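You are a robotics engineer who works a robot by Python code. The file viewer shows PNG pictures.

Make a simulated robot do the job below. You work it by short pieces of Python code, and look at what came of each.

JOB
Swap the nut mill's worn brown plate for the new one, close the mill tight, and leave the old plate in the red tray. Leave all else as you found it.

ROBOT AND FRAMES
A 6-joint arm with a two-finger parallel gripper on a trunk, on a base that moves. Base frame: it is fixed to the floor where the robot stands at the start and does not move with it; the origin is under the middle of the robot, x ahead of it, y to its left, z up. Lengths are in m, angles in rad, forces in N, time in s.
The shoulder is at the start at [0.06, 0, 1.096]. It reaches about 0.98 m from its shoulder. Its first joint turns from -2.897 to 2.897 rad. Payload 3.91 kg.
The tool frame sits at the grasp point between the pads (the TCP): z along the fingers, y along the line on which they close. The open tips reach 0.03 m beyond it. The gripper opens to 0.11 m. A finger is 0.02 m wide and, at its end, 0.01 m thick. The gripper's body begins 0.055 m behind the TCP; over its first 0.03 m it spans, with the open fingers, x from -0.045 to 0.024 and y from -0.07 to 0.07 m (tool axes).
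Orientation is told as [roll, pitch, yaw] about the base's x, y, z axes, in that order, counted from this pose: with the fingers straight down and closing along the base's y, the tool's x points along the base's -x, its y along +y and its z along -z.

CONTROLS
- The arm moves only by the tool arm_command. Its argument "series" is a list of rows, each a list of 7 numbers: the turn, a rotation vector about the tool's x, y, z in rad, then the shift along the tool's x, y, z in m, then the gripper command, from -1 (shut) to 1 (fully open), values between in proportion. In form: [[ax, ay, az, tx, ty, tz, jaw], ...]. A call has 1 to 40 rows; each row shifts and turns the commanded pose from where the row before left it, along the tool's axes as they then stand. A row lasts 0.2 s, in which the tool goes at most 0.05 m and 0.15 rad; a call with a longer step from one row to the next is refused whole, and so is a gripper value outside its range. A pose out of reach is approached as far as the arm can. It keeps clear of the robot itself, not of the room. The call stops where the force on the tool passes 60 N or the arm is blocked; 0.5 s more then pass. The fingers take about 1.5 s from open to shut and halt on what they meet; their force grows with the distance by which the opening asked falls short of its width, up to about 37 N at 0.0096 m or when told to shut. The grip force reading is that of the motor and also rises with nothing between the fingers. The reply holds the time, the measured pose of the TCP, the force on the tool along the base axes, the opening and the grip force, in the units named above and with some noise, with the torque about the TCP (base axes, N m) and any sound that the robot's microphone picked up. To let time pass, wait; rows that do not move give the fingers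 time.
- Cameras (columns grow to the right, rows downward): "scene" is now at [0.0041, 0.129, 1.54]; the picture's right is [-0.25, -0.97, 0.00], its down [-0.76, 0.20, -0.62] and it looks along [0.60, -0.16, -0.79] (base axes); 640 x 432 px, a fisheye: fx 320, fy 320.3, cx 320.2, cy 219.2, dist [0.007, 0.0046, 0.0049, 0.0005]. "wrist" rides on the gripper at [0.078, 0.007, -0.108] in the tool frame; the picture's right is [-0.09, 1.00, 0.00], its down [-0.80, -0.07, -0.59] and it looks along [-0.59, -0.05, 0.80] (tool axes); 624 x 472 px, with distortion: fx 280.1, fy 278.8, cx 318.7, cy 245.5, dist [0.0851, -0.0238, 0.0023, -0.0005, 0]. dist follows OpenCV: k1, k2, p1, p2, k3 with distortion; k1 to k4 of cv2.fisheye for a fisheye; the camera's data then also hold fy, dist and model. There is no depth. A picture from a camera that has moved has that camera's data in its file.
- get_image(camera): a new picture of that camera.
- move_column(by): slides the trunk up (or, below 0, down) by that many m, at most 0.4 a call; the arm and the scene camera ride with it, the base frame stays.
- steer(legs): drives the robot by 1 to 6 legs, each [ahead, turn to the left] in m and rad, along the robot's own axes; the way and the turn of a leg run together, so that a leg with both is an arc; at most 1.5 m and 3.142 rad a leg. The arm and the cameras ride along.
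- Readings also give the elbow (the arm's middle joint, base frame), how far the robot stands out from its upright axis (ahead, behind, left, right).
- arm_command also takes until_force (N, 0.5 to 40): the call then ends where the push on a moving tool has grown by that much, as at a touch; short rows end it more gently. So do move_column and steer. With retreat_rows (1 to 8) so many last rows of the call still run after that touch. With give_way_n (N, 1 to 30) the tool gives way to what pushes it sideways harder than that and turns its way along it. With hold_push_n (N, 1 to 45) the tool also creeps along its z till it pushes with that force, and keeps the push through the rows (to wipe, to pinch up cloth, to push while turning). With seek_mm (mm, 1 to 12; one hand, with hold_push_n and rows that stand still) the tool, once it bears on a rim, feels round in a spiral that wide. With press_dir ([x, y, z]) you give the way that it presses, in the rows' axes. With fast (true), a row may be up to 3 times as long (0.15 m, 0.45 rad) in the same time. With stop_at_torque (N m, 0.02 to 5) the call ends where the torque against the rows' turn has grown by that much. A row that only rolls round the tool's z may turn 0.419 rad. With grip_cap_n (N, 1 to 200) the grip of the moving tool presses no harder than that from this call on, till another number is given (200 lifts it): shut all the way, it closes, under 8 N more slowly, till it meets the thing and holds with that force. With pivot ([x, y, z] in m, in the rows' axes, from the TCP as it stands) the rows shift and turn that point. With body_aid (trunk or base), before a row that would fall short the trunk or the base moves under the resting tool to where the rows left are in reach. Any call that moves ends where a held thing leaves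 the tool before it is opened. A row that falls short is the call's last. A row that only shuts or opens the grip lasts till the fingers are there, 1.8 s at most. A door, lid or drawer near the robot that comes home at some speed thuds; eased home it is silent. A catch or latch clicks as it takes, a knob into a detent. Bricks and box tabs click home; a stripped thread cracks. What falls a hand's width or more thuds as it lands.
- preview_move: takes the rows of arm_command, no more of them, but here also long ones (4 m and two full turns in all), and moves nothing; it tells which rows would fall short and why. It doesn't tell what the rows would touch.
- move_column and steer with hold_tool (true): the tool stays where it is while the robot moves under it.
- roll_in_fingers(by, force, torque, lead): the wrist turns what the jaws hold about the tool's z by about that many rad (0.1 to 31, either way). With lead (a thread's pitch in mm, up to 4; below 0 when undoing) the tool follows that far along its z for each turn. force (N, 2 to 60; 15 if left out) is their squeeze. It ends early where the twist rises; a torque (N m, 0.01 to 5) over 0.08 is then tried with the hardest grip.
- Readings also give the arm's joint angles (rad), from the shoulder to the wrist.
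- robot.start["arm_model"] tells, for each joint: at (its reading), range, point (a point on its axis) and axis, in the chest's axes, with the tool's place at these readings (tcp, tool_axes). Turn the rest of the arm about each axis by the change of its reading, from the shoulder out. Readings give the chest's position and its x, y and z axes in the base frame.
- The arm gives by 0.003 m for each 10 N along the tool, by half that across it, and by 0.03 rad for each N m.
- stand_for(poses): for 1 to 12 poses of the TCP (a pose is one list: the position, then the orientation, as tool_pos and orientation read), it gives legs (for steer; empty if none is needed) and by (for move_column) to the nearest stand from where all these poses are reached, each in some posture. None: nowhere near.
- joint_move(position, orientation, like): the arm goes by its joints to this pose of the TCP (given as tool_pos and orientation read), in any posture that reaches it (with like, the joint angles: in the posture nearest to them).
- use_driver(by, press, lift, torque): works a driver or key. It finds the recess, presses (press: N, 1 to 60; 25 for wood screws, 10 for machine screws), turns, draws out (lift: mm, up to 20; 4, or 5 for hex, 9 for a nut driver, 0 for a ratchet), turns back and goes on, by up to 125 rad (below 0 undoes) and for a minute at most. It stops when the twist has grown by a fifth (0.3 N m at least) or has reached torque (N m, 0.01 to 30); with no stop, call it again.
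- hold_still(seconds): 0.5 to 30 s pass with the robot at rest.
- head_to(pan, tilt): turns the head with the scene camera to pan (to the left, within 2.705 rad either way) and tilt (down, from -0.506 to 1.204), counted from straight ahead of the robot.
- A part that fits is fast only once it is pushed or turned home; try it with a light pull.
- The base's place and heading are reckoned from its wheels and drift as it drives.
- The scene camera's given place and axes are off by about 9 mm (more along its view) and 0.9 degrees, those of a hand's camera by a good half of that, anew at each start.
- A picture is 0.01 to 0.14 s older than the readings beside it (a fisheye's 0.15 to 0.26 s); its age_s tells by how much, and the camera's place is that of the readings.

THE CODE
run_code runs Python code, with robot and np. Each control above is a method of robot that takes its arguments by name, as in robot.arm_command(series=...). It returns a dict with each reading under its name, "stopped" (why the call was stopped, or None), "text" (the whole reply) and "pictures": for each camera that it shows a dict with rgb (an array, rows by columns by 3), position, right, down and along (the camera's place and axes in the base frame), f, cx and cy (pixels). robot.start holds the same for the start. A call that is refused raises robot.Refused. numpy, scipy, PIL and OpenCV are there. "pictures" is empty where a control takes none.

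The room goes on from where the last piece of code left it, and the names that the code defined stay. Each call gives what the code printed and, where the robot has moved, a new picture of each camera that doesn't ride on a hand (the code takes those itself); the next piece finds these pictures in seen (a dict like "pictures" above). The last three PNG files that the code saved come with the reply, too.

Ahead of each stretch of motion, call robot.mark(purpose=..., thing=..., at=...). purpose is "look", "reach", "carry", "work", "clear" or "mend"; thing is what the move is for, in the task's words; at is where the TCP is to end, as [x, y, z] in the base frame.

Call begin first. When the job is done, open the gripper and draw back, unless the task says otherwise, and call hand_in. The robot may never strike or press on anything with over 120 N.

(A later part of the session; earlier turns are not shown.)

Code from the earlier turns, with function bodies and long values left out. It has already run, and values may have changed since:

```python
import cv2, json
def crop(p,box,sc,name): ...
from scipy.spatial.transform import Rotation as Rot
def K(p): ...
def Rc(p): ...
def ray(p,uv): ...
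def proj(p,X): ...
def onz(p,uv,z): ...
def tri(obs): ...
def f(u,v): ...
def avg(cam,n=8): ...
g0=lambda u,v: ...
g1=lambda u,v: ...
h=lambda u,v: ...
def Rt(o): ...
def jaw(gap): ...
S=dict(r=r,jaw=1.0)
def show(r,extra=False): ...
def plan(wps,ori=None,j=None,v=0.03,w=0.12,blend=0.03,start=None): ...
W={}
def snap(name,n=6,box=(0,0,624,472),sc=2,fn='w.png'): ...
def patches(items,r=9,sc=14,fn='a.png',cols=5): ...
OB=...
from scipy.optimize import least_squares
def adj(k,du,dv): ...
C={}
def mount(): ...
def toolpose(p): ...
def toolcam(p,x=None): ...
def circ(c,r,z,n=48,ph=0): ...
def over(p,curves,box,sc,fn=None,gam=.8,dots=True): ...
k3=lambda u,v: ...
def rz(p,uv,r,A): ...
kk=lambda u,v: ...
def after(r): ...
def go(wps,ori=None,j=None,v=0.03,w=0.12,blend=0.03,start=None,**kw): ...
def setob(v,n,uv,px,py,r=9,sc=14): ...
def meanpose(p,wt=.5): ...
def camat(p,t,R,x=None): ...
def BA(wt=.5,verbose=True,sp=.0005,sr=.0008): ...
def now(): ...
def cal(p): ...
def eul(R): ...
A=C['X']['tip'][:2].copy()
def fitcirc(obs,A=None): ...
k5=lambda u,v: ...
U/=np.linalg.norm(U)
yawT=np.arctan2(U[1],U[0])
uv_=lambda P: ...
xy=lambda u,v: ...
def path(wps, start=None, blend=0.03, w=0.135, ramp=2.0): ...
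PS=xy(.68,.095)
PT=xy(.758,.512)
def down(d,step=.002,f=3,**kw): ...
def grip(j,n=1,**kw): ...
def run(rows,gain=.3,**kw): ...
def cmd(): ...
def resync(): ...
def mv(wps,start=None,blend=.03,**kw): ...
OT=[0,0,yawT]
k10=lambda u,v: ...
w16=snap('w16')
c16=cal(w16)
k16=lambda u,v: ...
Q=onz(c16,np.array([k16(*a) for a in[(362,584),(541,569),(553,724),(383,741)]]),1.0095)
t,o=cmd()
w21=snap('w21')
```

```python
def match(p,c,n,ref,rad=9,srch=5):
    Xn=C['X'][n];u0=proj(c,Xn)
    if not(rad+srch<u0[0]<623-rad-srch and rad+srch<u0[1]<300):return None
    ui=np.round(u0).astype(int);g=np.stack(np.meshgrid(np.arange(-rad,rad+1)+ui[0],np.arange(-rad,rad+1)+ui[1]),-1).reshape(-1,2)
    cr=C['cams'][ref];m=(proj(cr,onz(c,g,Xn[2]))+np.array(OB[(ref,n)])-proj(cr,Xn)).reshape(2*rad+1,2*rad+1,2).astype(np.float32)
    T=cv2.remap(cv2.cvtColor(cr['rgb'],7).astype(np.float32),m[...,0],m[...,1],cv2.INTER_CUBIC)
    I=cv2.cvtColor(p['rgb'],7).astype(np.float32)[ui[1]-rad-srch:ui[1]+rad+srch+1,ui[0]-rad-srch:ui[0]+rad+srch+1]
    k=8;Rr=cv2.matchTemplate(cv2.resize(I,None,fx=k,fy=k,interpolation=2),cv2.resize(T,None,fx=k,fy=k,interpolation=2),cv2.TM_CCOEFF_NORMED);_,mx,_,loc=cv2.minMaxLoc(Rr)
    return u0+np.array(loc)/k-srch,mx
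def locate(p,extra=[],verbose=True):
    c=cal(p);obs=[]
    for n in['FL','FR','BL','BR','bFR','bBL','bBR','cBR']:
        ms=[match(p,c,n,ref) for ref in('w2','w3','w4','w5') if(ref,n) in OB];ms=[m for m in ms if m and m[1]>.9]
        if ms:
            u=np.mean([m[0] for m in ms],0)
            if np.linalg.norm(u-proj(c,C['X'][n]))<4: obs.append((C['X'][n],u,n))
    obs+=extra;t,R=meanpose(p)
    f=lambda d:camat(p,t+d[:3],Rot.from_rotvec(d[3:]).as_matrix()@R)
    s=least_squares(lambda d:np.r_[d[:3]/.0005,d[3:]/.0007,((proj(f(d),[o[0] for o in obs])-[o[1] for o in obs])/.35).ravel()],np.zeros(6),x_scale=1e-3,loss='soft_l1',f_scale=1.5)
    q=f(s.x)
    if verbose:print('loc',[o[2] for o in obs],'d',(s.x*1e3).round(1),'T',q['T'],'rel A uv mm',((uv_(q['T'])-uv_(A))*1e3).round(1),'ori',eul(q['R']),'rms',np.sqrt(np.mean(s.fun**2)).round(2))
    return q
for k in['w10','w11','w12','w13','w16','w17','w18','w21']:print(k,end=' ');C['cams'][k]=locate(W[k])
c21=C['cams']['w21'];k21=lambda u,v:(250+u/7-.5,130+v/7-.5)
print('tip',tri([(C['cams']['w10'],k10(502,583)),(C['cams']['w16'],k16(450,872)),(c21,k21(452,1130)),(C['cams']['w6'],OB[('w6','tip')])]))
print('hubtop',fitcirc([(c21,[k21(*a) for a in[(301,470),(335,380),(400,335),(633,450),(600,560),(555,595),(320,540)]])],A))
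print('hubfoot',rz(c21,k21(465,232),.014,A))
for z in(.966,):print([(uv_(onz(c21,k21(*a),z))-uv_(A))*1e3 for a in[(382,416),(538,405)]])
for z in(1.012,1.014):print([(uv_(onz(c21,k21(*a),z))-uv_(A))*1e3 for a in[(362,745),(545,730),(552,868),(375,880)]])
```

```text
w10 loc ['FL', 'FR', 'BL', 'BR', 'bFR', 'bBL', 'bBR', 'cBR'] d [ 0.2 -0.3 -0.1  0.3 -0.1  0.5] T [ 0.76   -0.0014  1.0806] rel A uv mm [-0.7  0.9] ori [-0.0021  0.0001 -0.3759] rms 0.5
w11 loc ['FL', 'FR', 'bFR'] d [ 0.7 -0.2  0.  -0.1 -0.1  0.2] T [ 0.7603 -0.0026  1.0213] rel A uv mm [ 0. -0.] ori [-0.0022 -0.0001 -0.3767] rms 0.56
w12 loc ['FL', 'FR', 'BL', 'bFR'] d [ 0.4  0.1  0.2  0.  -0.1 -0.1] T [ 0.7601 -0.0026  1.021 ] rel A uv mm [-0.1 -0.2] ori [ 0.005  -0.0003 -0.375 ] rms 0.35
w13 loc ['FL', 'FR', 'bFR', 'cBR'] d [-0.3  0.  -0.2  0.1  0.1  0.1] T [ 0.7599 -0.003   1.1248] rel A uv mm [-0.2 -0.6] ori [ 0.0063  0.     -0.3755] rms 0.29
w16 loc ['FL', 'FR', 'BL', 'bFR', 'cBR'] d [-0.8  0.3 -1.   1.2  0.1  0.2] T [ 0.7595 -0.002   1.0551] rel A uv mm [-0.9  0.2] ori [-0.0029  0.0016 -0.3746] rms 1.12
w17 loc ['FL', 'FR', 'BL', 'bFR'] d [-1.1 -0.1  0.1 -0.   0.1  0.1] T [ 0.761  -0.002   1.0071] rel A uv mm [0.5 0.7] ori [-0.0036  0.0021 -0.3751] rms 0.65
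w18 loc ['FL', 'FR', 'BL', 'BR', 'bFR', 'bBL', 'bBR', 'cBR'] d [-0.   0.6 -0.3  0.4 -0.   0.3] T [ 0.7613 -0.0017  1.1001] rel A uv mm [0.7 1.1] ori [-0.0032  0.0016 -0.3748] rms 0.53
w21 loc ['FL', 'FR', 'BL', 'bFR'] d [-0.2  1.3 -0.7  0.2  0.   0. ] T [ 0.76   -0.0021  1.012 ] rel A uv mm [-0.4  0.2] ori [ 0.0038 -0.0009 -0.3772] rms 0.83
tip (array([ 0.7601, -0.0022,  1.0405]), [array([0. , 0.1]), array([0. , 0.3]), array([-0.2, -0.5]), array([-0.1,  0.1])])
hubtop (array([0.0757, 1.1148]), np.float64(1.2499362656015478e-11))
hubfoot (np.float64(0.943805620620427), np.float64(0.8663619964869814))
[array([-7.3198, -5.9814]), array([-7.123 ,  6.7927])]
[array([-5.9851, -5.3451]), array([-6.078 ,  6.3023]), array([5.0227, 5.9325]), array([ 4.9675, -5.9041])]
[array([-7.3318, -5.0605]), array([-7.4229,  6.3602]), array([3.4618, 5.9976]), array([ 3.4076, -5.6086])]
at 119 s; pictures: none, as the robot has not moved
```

```python
t,o=cmd();print(t,o)
mv([([*A,.987],OT,.003,jaw(.044))],start=(np.array([.7601,-.0024,1.011]),o),until_force=3)
w22=snap('w22',fn=None);c22=locate(w22)
```

```text
[ 0.7603 -0.0028  1.0108] [ 0.0011 -0.0003 -0.3769]
t 121.1 pos [0.7594, -0.0022, 0.9864] ori [0.003, -0.002, -0.376] F [0.1, 1.1, -0.2] M [0.01, 0.03, -0.01] gap 0.044 grip 0.0 stopped None
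    joint angles: [0.003, 0.51, 0.0, 1.841, 0.003, 0.787, 0.37]
    joints allow a turn about the tool's z of: [2.618, -3.316]
   fine pose [ 0.7601 -0.0029  0.9869] [ 0.0036 -0.0018 -0.3765]
   err mm [-0.3  0.   0.1] mrad [ 2.6 -3.   0.2]
loc ['FL', 'FR', 'BL', 'bFR'] d [-0.8  0.3  0.4  0.1  0.1 -0.1] T [ 0.7593 -0.0025  0.9873] rel A uv mm [-0.9 -0.4] ori [ 0.0036 -0.0017 -0.3766] rms 0.55
at 121 s; pictures: scene
```

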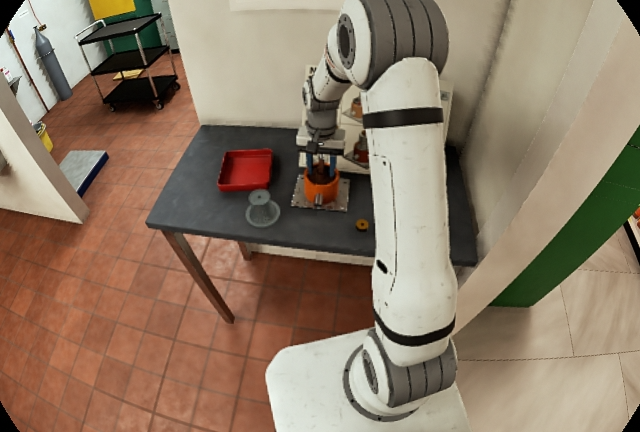

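```python
grip(-1,1,grip_cap_n=30)
w23=snap('w23');c23=locate(w23)
```

```text
t 122.3 pos [0.7597, -0.0022, 0.9878] ori [0.003, -0.002, -0.376] F [-0.1, -0.9, 1.5] M [0.06, -0.04, -0.06] gap 0.0273 grip 29.6 stopped None
    mean force: [-0.12, -0.09, 0.64]
    joint angles: [0.003, 0.51, 0.0, 1.84, 0.003, 0.789, 0.372]
    joints allow a turn about the tool's z of: [2.618, -3.316]
   fine pose [ 0.7597 -0.0031  0.9881] [ 0.0036 -0.001  -0.3769]
   err mm [-0.6 -0.2  1.2] mrad [ 2.2 -1.4 -0.2]
loc ['FL', 'FR', 'BL', 'bFR'] d [-0.   0.6 -0.   0.1 -0.   0.1] T [ 0.7597 -0.0025  0.9881] rel A uv mm [-0.5 -0.2] ori [ 0.0037 -0.001  -0.3768] rms 0.38
at 122 s; pictures: scene, w.png
```

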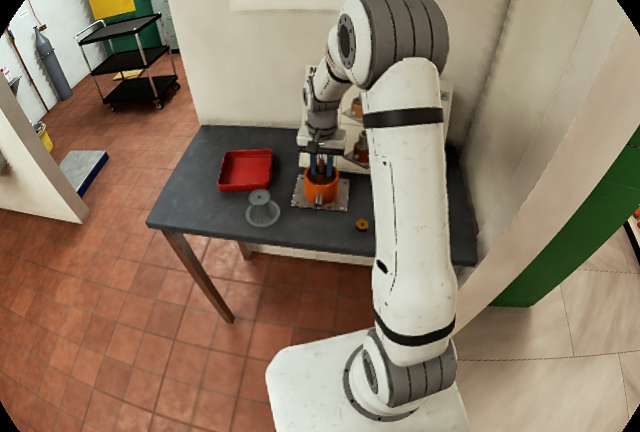

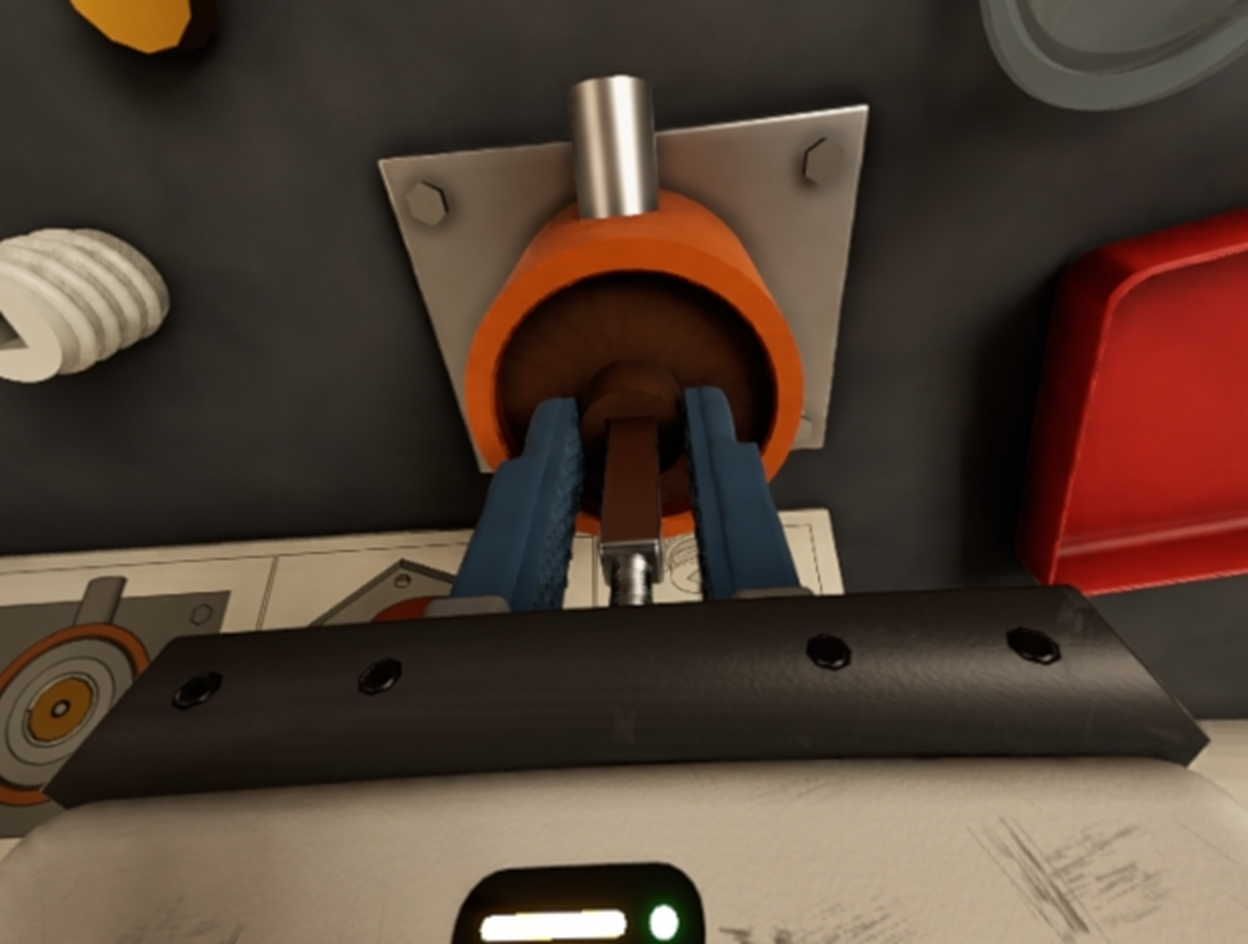

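```python
robot.mark(purpose='carry',thing="worn brown plate",at=[*A,1.105])
t,o=cmd()
mv([([t[0],t[1],1.105],o,.005)],until_force=12)
w24=snap('w24');c24=locate(w24);crop(avg('scene',3),(270,80,380,220),7,'b.png')
```

```text
t 128.0 pos [0.7596, -0.0025, 1.1043] ori [0.003, -0.002, -0.376] F [0.5, -0.5, -2.4] M [-0.01, 0.0, -0.01] gap 0.0272 grip 29.6 stopped None
    joint angles: [0.003, 0.356, 0.0, 1.723, 0.003, 1.059, 0.372]
    joints allow a turn about the tool's z of: [2.618, -3.316]
   fine pose [ 0.7591 -0.0032  1.1044] [ 0.0029 -0.0022 -0.3763]
   err mm [-1.1 -0.3 -0.6] mrad [ 0.4 -1.8  0.4]
loc ['FL', 'FR', 'BL', 'bFR', 'cBR'] d [-0.   0.3 -0.   0.3 -0.  -0.1] T [ 0.7591 -0.0029  1.1044] rel A uv mm [-1.  -0.8] ori [ 0.0032 -0.0021 -0.3765] rms 0.33
at 128 s; pictures: scene, w.png, b.png
```

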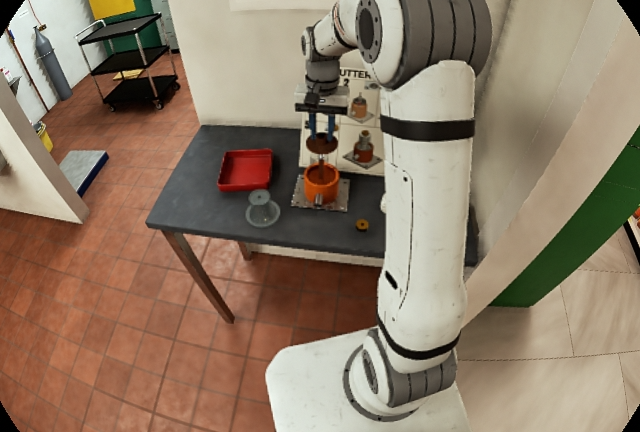

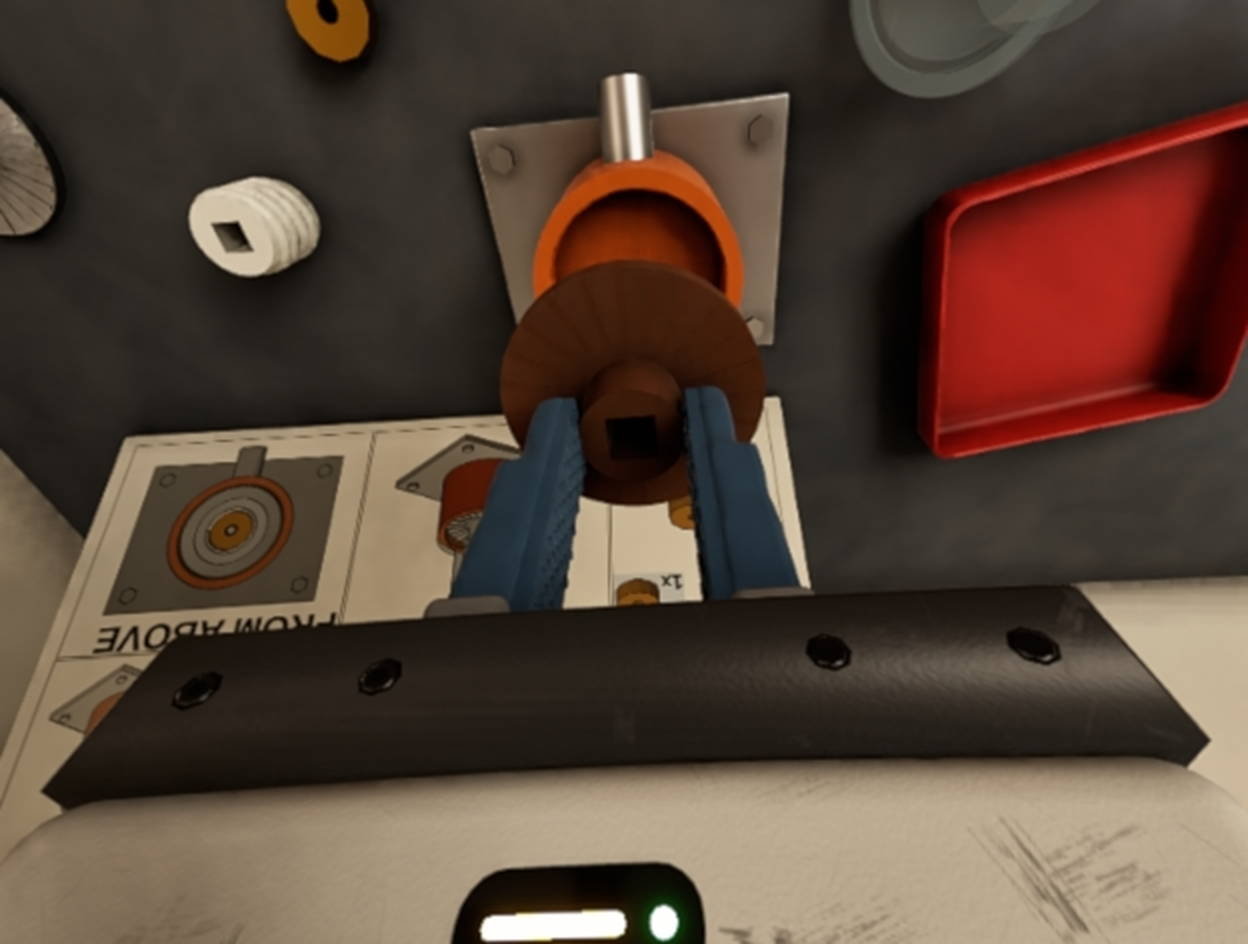

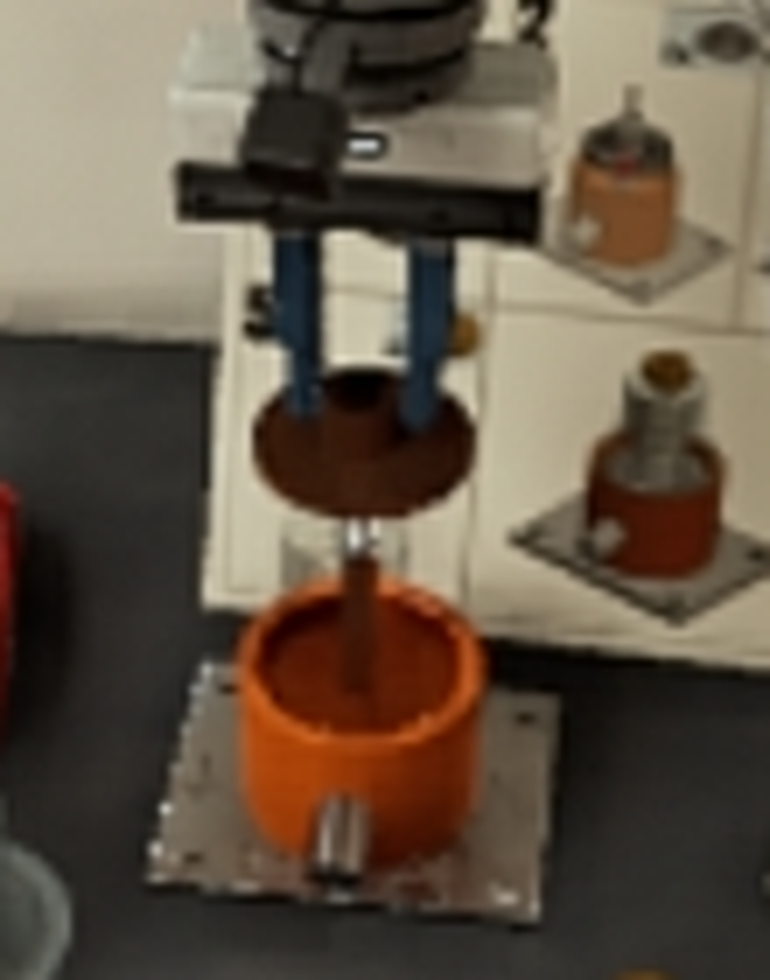

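```python
print(proj(c24,[*PT,.882])*2)
rows=path([([*(A*.7+PT*.3),1.112],OT,.025),([*PT,1.04],OT,.03),([*PT,.947],OT,.025)],cmd())
pv=robot.preview_move(series=rows);print(pv['text'])
```

```text
[1068.7204  296.8598]
every row is in reach
at 128 s; pictures: scene
```

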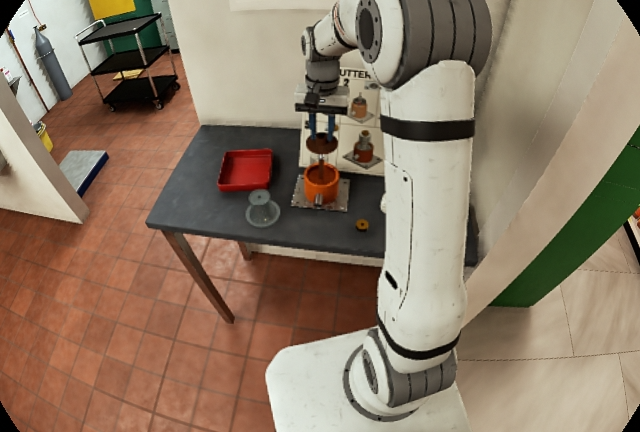

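```python
robot.mark(purpose='carry',thing="worn brown plate",at=[*PT,.931])
run(rows)
down(.024,.002,3)
w25=snap('w25');print(S['r']['chest position'],S['r']['trunk travel left (down, up)'])
```

```text
t 132.0 pos [0.8949, 0.1973, 0.9493] ori [0.0, 0.001, -0.38] F [0.2, 0.0, -2.6] M [-0.02, 0.01, -0.01] gap 0.0272 grip 29.1 stopped None
    joint angles: [-0.295, 0.927, 0.0, 1.168, 0.0, 1.045, 0.674]
    joints allow a turn about the tool's z of: [2.269, -3.665]
   fine pose [0.8945 0.1972 0.9487] [ 0.0011  0.0011 -0.3799]
   err mm [ 1.3 -0.1  1.7] mrad [ 1.4  0.6 -3.2]
t 134.6 pos [0.892, 0.1972, 0.9326] ori [0.0, 0.001, -0.378] F [0.3, -0.1, -1.0] M [0.03, 0.01, 0.02] gap 0.0272 grip 29.5 stopped stopped in row 10: the force on the tool changed by as much as was asked; the commanded pose now lies on the row's line, as far along as the tool got
    joint angles: [-0.297, 0.944, 0.0, 1.18, 0.0, 1.018, 0.674]
    joints allow a turn about the tool's z of: [2.269, -3.665]
    stopped in row 10: the force on the tool changed by as much as was asked; the commanded pose now lies on the row's line, as far along as the tool got
   fine pose [0.8924 0.1974 0.9322] [ 0.0008  0.0006 -0.3783]
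   err mm [-1.2  0.1  0. ] mrad [ 0.6  0.  -0.6]
[0.1809, -0.0022, 1.0957] [-0.521, 0.089]
at 135 s; pictures: scene, w.png
```

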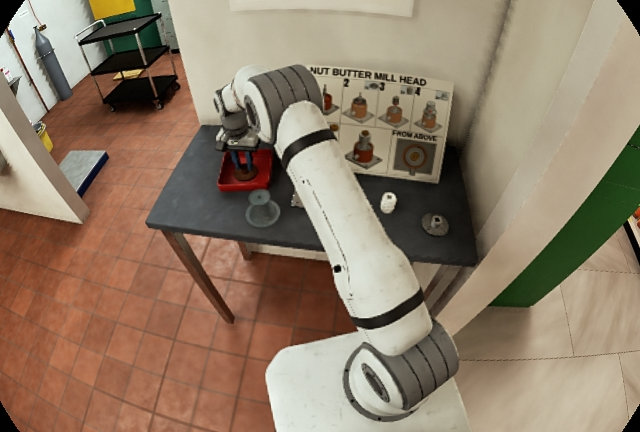

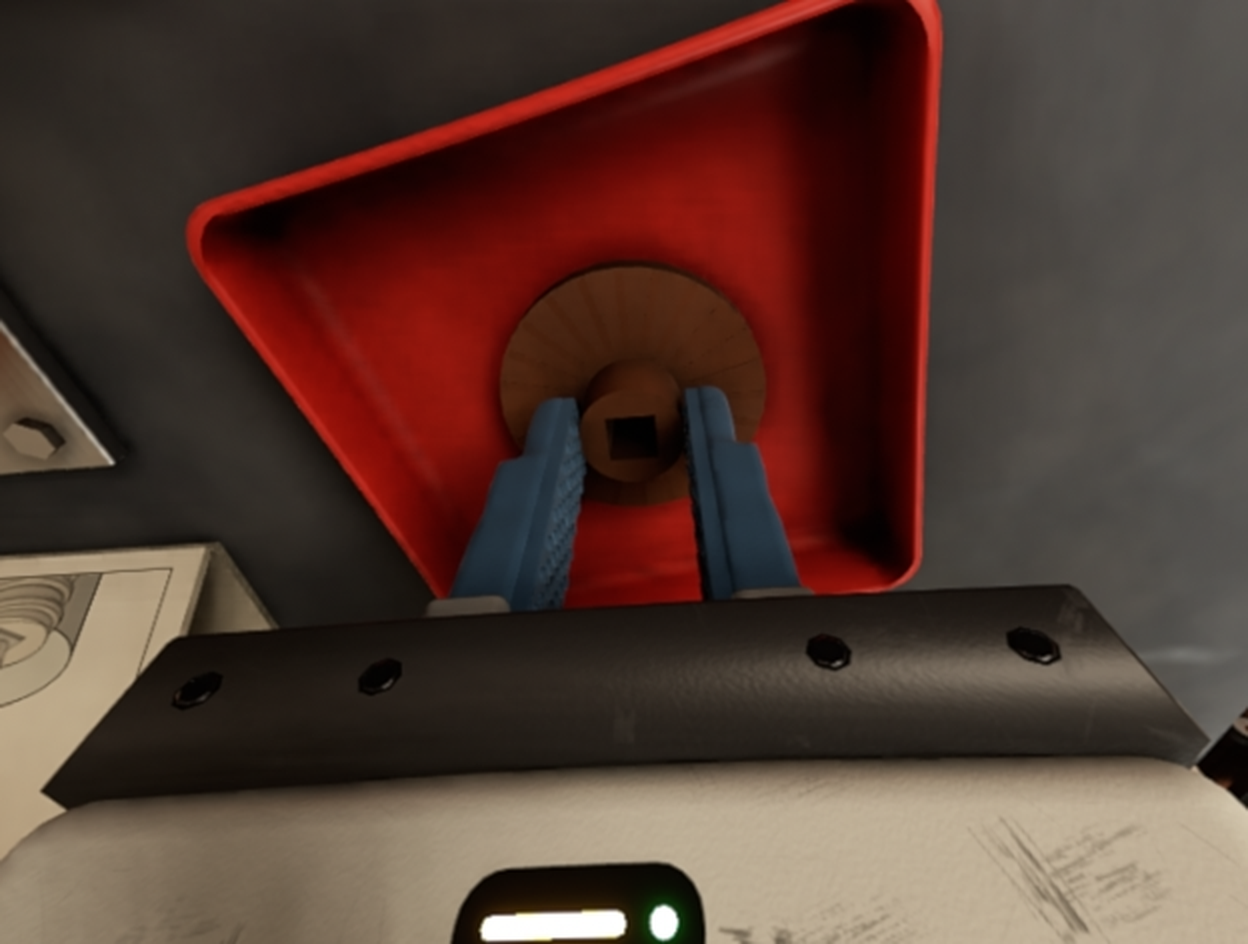

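```python
def sqfit(Q):
    Q=np.array(Q)[:,:2];c=Q.mean(0);z=(Q-c)@[1,1j];a=np.angle(-np.sum(z**4))/4;return c,a,np.abs(z).mean()*2**.5
Q=onz(C['cams']['w1'],np.array([(230+u/10-.5,120+v/10-.5) for u,v in[(361,461),(489,471),(491,590),(374,581)]]),.9038)
PP,yawP,side=sqfit(Q);print(PP,yawP,side)
robot.mark(purpose='clear',thing="worn brown plate",at=[*PT,.932])
grip(jaw(.046))
robot.mark(purpose='reach',thing="new plate",at=[*PP,.927])
OP=[0,0,yawP]
mv([([*PT,1.04],OT,.03),([*xy(.69,.36),1.115],[0,0,yawT*.7],.04),([*xy(.65,.17),1.115],[0,0,yawT*.3],.04),([*PP,1.04],OP,.035),([*PP,.955],OP,.02)],blend=.06)
w26=snap('w26');crop(w26,(250,110,380,240),8,'b.png')
```

```text
[ 0.5803 -0.2698] -0.15065772294356097 0.012799424583309908
t 135.3 pos [0.8923, 0.1973, 0.9323] ori [0.0, 0.001, -0.378] F [0.7, 0.5, 0.4] M [0.01, -0.01, 0.0] gap 0.0463 grip 0.0 stopped None
    mean force: [-0.08, -0.1, -0.37]
    joint angles: [-0.297, 0.946, 0.0, 1.178, 0.0, 1.018, 0.674]
    joints allow a turn about the tool's z of: [2.269, -3.665]
   fine pose [0.8927 0.1974 0.9319] [ 0.0008  0.0006 -0.3783]
   err mm [-0.5  0.2 -0.3] mrad [ 0.4  0.  -0.4]
t 140.8 pos [0.5802, -0.2689, 0.9568] ori [-0.003, -0.002, -0.15] F [0.9, -0.3, -0.6] M [-0.02, -0.01, 0.03] gap 0.0463 grip 0.0 stopped None
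    joint angles: [0.668, 0.408, 0.0, 2.143, -0.003, 0.586, -0.517]
    joints allow a turn about the tool's z of: [3.491, -2.443]
   fine pose [ 0.5801 -0.2696  0.9566] [-0.0027 -0.0015 -0.1497]
   err mm [-0.3  0.2  1.6] mrad [-2.9 -1.1  1. ]
at 141 s; pictures: scene, w.png, b.png
```

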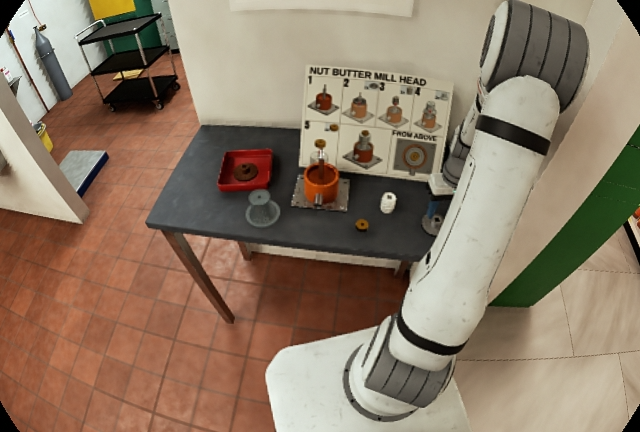

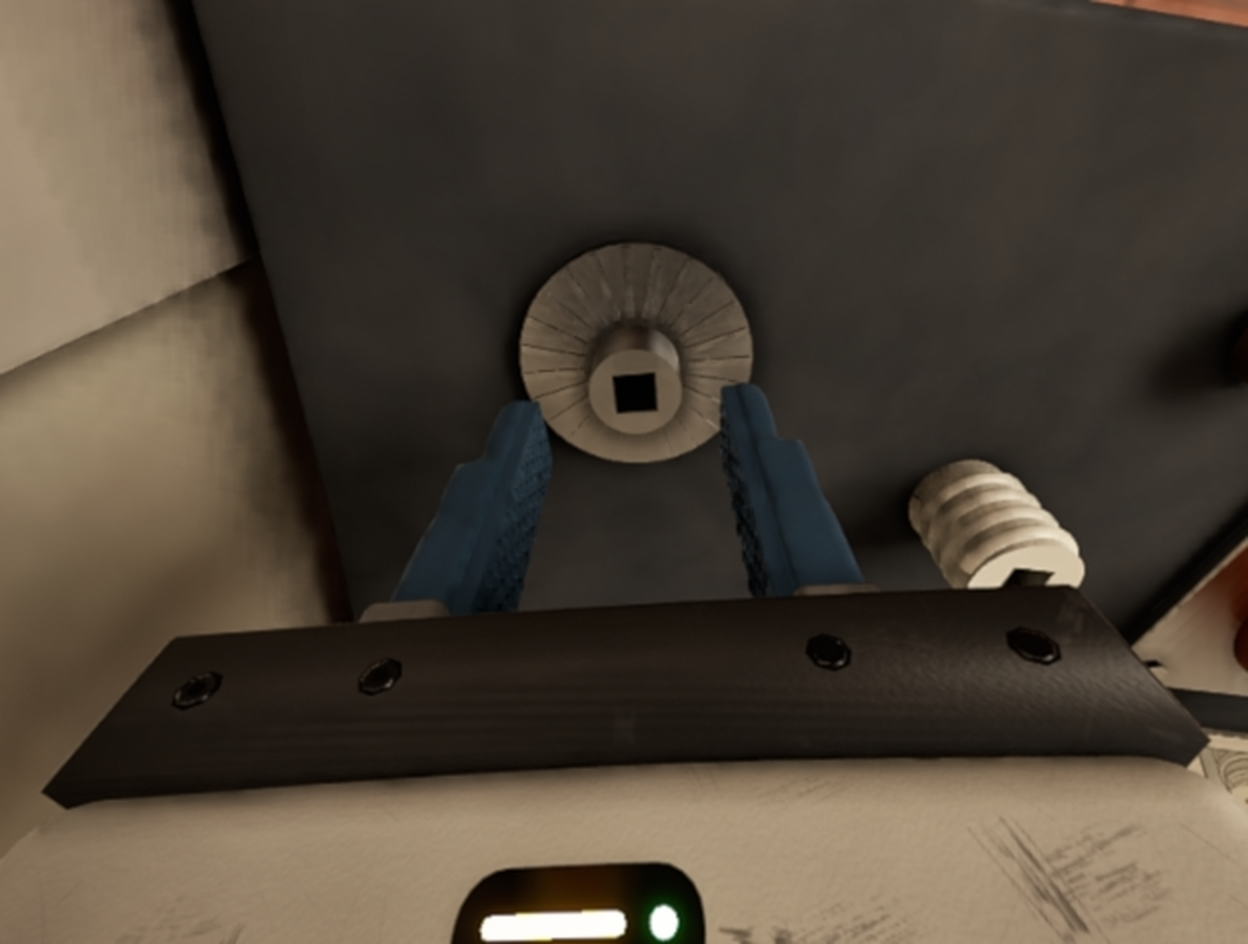

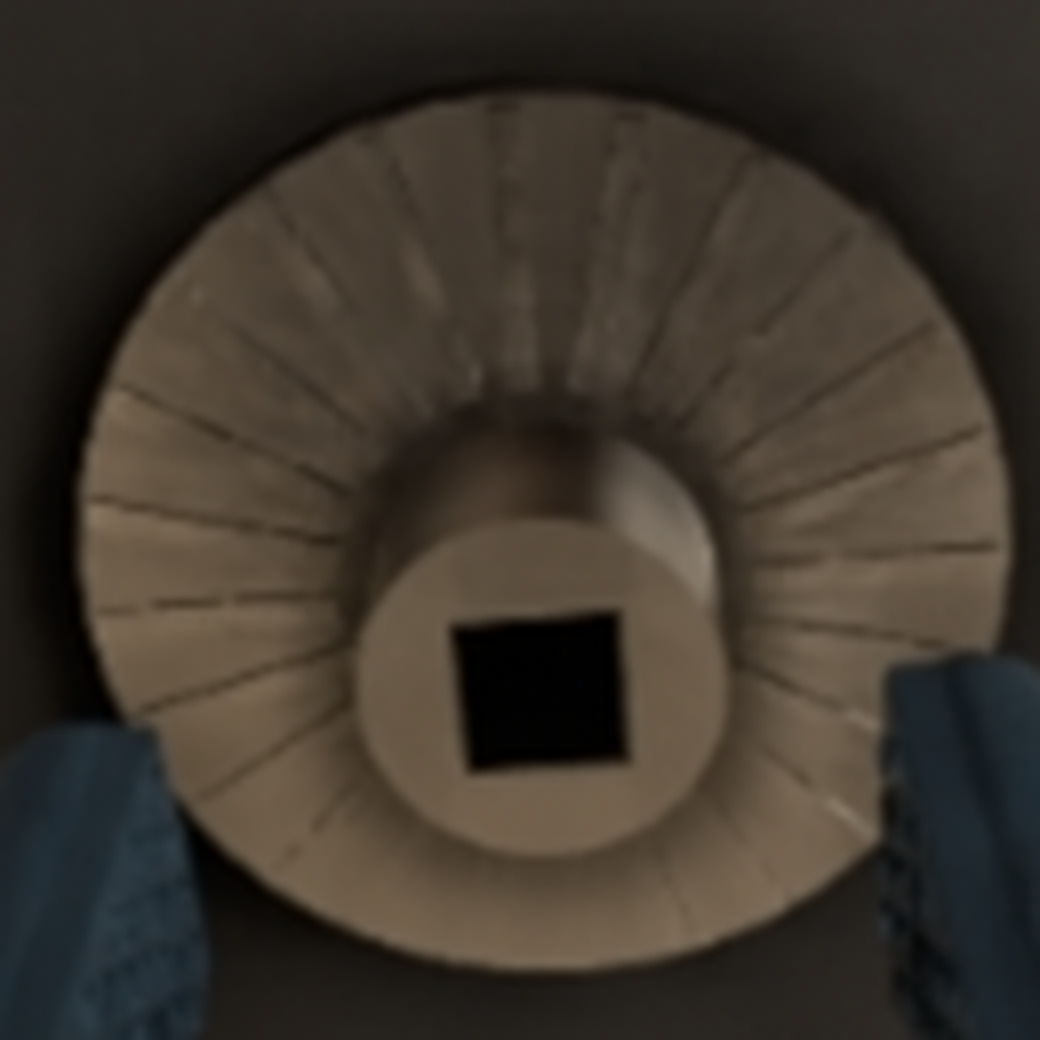

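```python
from scipy.ndimage import map_coordinates,gaussian_filter1d
def sqedge(c,cen,a,side,z,rng=.0015):
    g=cv2.cvtColor(c['rgb'],7).astype(float);x=np.r_[cen,a,side,side]
    for _ in range(3):
        P=[];KK=[]
        for k in range(4):
            n=np.array([np.cos(x[2]+k*np.pi/2),np.sin(x[2]+k*np.pi/2)]);tt=np.array([-n[1],n[0]])
            for s_ in np.linspace(-.38,.38,15):
                ds=np.linspace(-rng,rng,61);L=x[:2]+tt*s_*x[3]+np.outer(x[3+k%2]/2+ds,n);u=proj(c,np.c_[L,np.full(61,z)])
                v=map_coordinates(g,[u[:,1],u[:,0]],order=1);d=np.abs(gaussian_filter1d(v,4,order=1));wg=np.clip(d-.5*d.max(),0,None);P.append(wg@L/wg.sum());KK.append(k)
        P=np.array(P);KK=np.array(KK)
        s=least_squares(lambda x:((P-x[:2])*np.c_[np.cos(x[2]+KK*np.pi/2),np.sin(x[2]+KK*np.pi/2)]).sum(1)-x[3+KK%2]/2,x,x_scale=[1e-3,1e-3,.1,1e-3,1e-3],loss='soft_l1',f_scale=1e-4,gtol=1e-14);x=s.x
    return x
c26=cal(w26);x=sqedge(c26,PP,yawP,.0128,.9038);print(x)
print('w1',sqedge(C['cams']['w1'],PP,yawP,.0128,.9038,.0025))
for z in(.023,.024,.025):print('old in tool',z,sqedge(toolcam(w25),[0,0],0,.0128,z))
PP2=(x[:2]+PP)/2
mv([([*PP2,.926],[0,0,x[2]],.008,jaw(.042))])
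w27=snap('w27');print(sqedge(toolcam(w27),[0,0],0,.0128,now()[0][2]-.9038,.002))
```

```text
[ 0.5818 -0.2698 -0.1572  0.0125  0.0126]
w1 [ 0.5804 -0.2698 -0.1472  0.0125  0.0119]
old in tool 0.023 [ 0.0002 -0.     -0.0013  0.0126  0.0127]
old in tool 0.024 [-0.0004 -0.0001 -0.0013  0.0127  0.0128]
old in tool 0.025 [-0.001  -0.0002 -0.0013  0.0128  0.0129]
t 142.4 pos [0.581, -0.269, 0.9239] ori [-0.003, 0.0, -0.157] F [0.8, -0.4, -0.1] M [0.01, 0.03, 0.02] gap 0.0421 grip 0.0 stopped None
    joint angles: [0.668, 0.473, 0.0, 2.152, -0.005, 0.513, -0.506]
    joints allow a turn about the tool's z of: [3.491, -2.443]
   fine pose [ 0.5811 -0.2695  0.9256] [-0.0028  0.0005 -0.1577]
   err mm [-0.   0.3 -0.4] mrad [-2.7  0.9 -0.6]
[-0.001   0.0001 -0.0009  0.0125  0.0126]
at 142 s; pictures: scene, w.png
```

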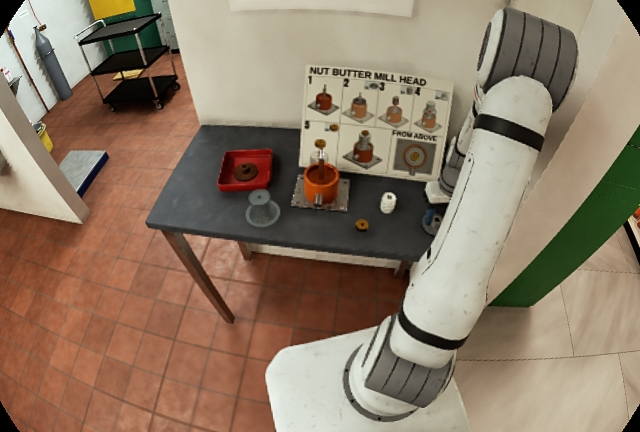

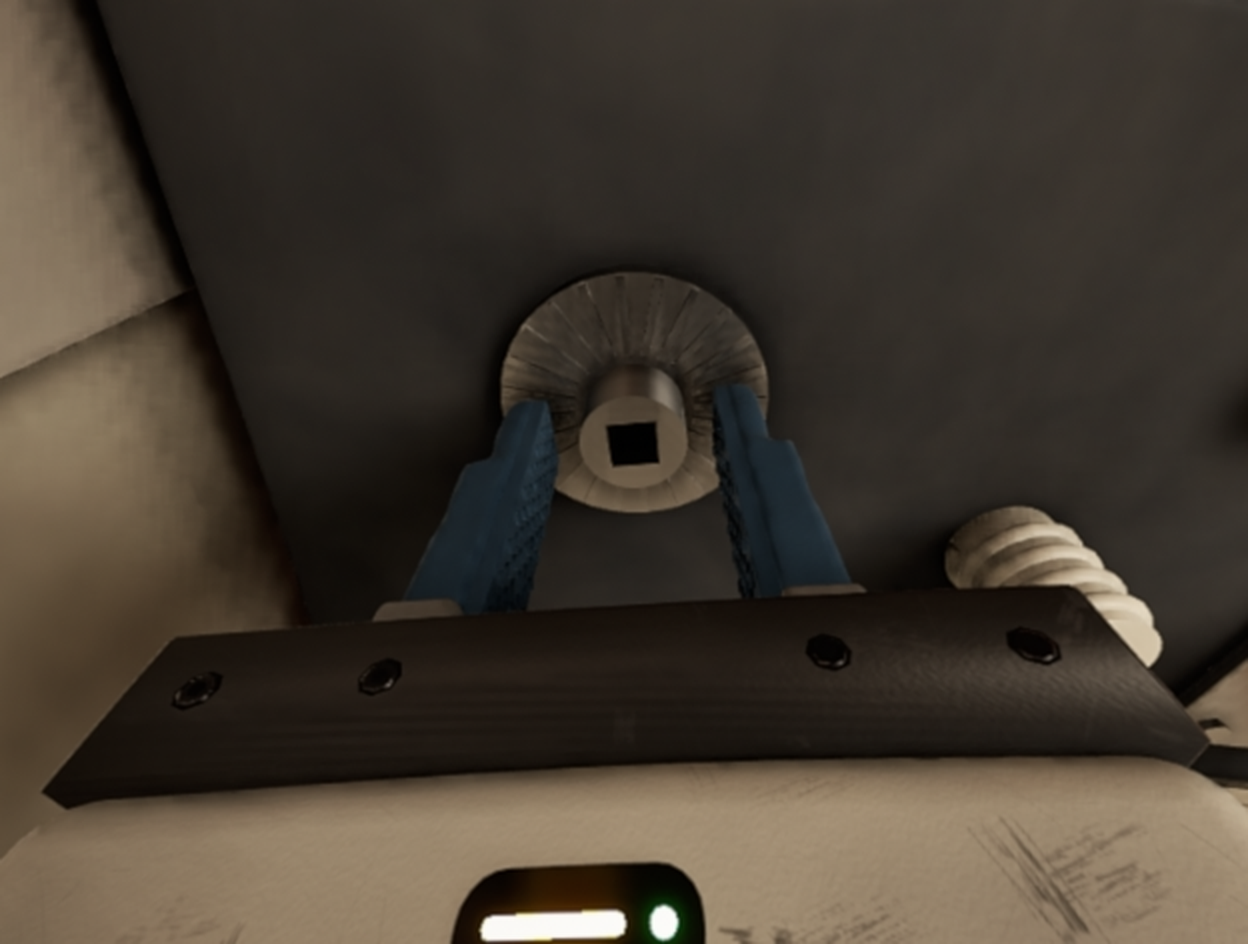

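```python
grip(-1,1,grip_cap_n=30)
w28=snap('w28',fn=None);zg=now()[0][2]
robot.mark(purpose='carry',thing="new plate",at=[*A,1.1])
t,o=cmd();A1=A-.0007*U
mv([([t[0],t[1],1.04],o,.025),([*xy(.68,.19),1.125],OT,.03),([*A1,1.125],OT,.02),([*A1,1.098],OT,.01)],blend=.05)
w29=snap('w29');c29=locate(w29)
def circedge(c,cen,r,z,angs,rng=.002,ch=None):
    g=cv2.cvtColor(c['rgb'],7).astype(float) if ch is None else c['rgb'].astype(float)@ch;x=np.r_[cen,r]
    for _ in range(3):
        P=[]
        for a in np.radians(angs):
            L=x[:2]+np.outer(x[2]+np.linspace(-rng,rng,61),[np.cos(a),np.sin(a)]);u=proj(c,np.c_[L,np.full(61,z)])
            v=map_coordinates(g,[u[:,1],u[:,0]],order=1);d=np.abs(gaussian_filter1d(v,4,order=1));wg=np.clip(d-.6*d.max(),0,None);P.append(wg@L/wg.sum())
        P=np.array(P);x=least_squares(lambda x:1e3*(np.linalg.norm(P-x[:2],axis=1)-x[2]),x,x_scale=1e-3,loss='soft_l1',f_scale=.1).x
    return x
an=np.r_[-70:71:5,160:201:5]
for k in(w27,w28,w29):print(sqedge(toolcam(k),[-.001,0],0,.0126,.022),circedge(toolcam(k),[0,0],.036,.042,an))
print('old',circedge(toolcam(w24),[0,0],.036,.0438,an),circedge(toolcam(w25),[0,0],.036,.0438,an,ch=np.array([0,1,0])))
print('w26',circedge(c26,PP2,.036,.8838,an+171))
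```

```text
t 143.9 pos [0.5796, -0.2682, 0.9263] ori [-0.003, 0.0, -0.157] F [-1.2, 0.6, 2.0] M [-0.1, 0.07, -0.02] gap 0.0274 grip 28.1 stopped None
    mean force: [-0.09, 0.01, 0.72]
    joint angles: [0.667, 0.473, 0.0, 2.15, -0.005, 0.517, -0.506]
    joints allow a turn about the tool's z of: [3.491, -2.443]
   fine pose [ 0.58   -0.2688  0.9267] [-0.003   0.0004 -0.1564]
   err mm [-1.   0.8  0.9] mrad [-2.1  0.6  1. ]
t 148.6 pos [0.7601, -0.0023, 1.0973] ori [-0.003, 0.003, -0.379] F [-0.5, -0.5, -3.3] M [0.01, -0.02, 0.02] gap 0.0274 grip 27.5 stopped None
    joint angles: [0.0, 0.368, 0.0, 1.724, -0.002, 1.049, 0.379]
    joints allow a turn about the tool's z of: [2.618, -3.316]
   fine pose [ 0.7604 -0.0026  1.0976] [-0.0017  0.0022 -0.3788]
   err mm [ 0.7 -0.4 -0.4] mrad [-0.8  2.7 -2.1]
loc ['FL', 'FR', 'bFR', 'cBR'] d [ 0.1  0.6 -0.3  0.5 -0.1  0.3] T [ 0.7605 -0.002   1.0973] rel A uv mm [0.  0.5] ori [-0.0013  0.0023 -0.3786] rms 0.5
[-0.0011  0.0001 -0.0005  0.0125  0.0126] [0.0007 0.0002 0.0362]
[-0.0004 -0.0001  0.0017  0.0124  0.0126] [-0.0009 -0.0002  0.0379]
[-0.0005 -0.0001  0.0006  0.0126  0.0126] [-0.0004 -0.      0.0381]
old [0.0002 0.0001 0.0383] [-0.0007 -0.0002  0.038 ]
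w26 [ 0.5802 -0.2695  0.0366]
at 149 s; pictures: scene, w.png
```

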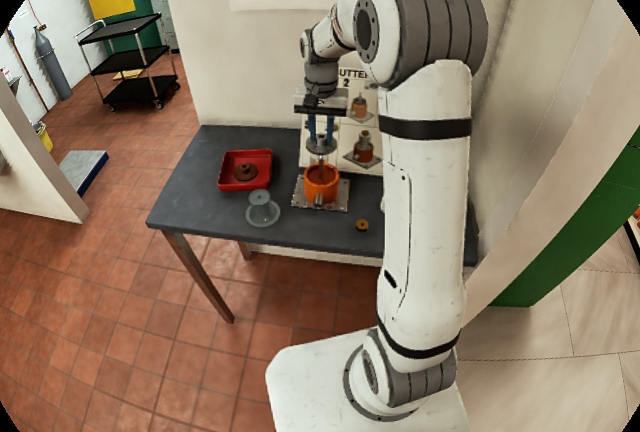

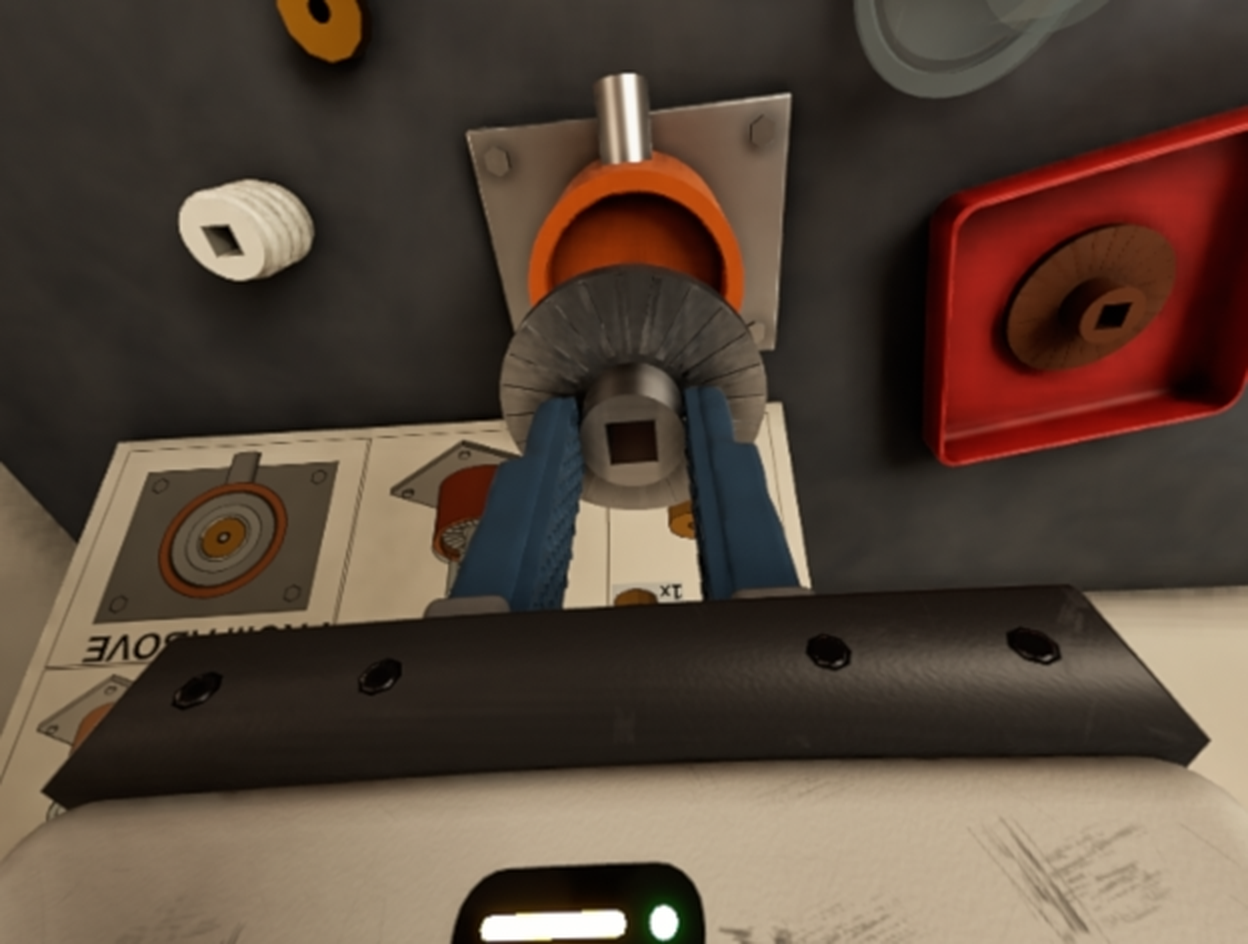

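```python
A1=A-.0005*U
robot.mark(purpose='carry',thing="new plate",at=[*A1,.987])
mv([([*A1,1.0645],OT,.004)],until_force=4)
w30=snap('w30');c30=locate(w30);over(c30,[circ(A,.003,1.0406,16)],(280,185,350,250),14,'b.png');
```

```text
t 151.2 pos [0.7603, -0.0018, 1.0644] ori [-0.003, 0.003, -0.379] F [-0.2, 0.4, -3.2] M [-0.02, -0.02, 0.01] gap 0.0274 grip 28.0 stopped None
    joint angles: [0.0, 0.407, 0.0, 1.768, -0.002, 0.969, 0.379]
    joints allow a turn about the tool's z of: [2.618, -3.316]
   fine pose [ 0.76   -0.0022  1.0642] [-0.0022  0.0026 -0.3795]
   err mm [ 0.2  0.1 -0.3] mrad [-1.   3.2 -2.8]
loc ['FL', 'FR', 'BL', 'bFR', 'cBR'] d [ 0.5  0.  -0.5  0.4 -0.2  0.9] T [ 0.7605 -0.0022  1.0637] rel A uv mm [0.1 0.4] ori [-0.0017  0.0026 -0.3786] rms 0.66
at 151 s; pictures: scene, w.png, b.png
```

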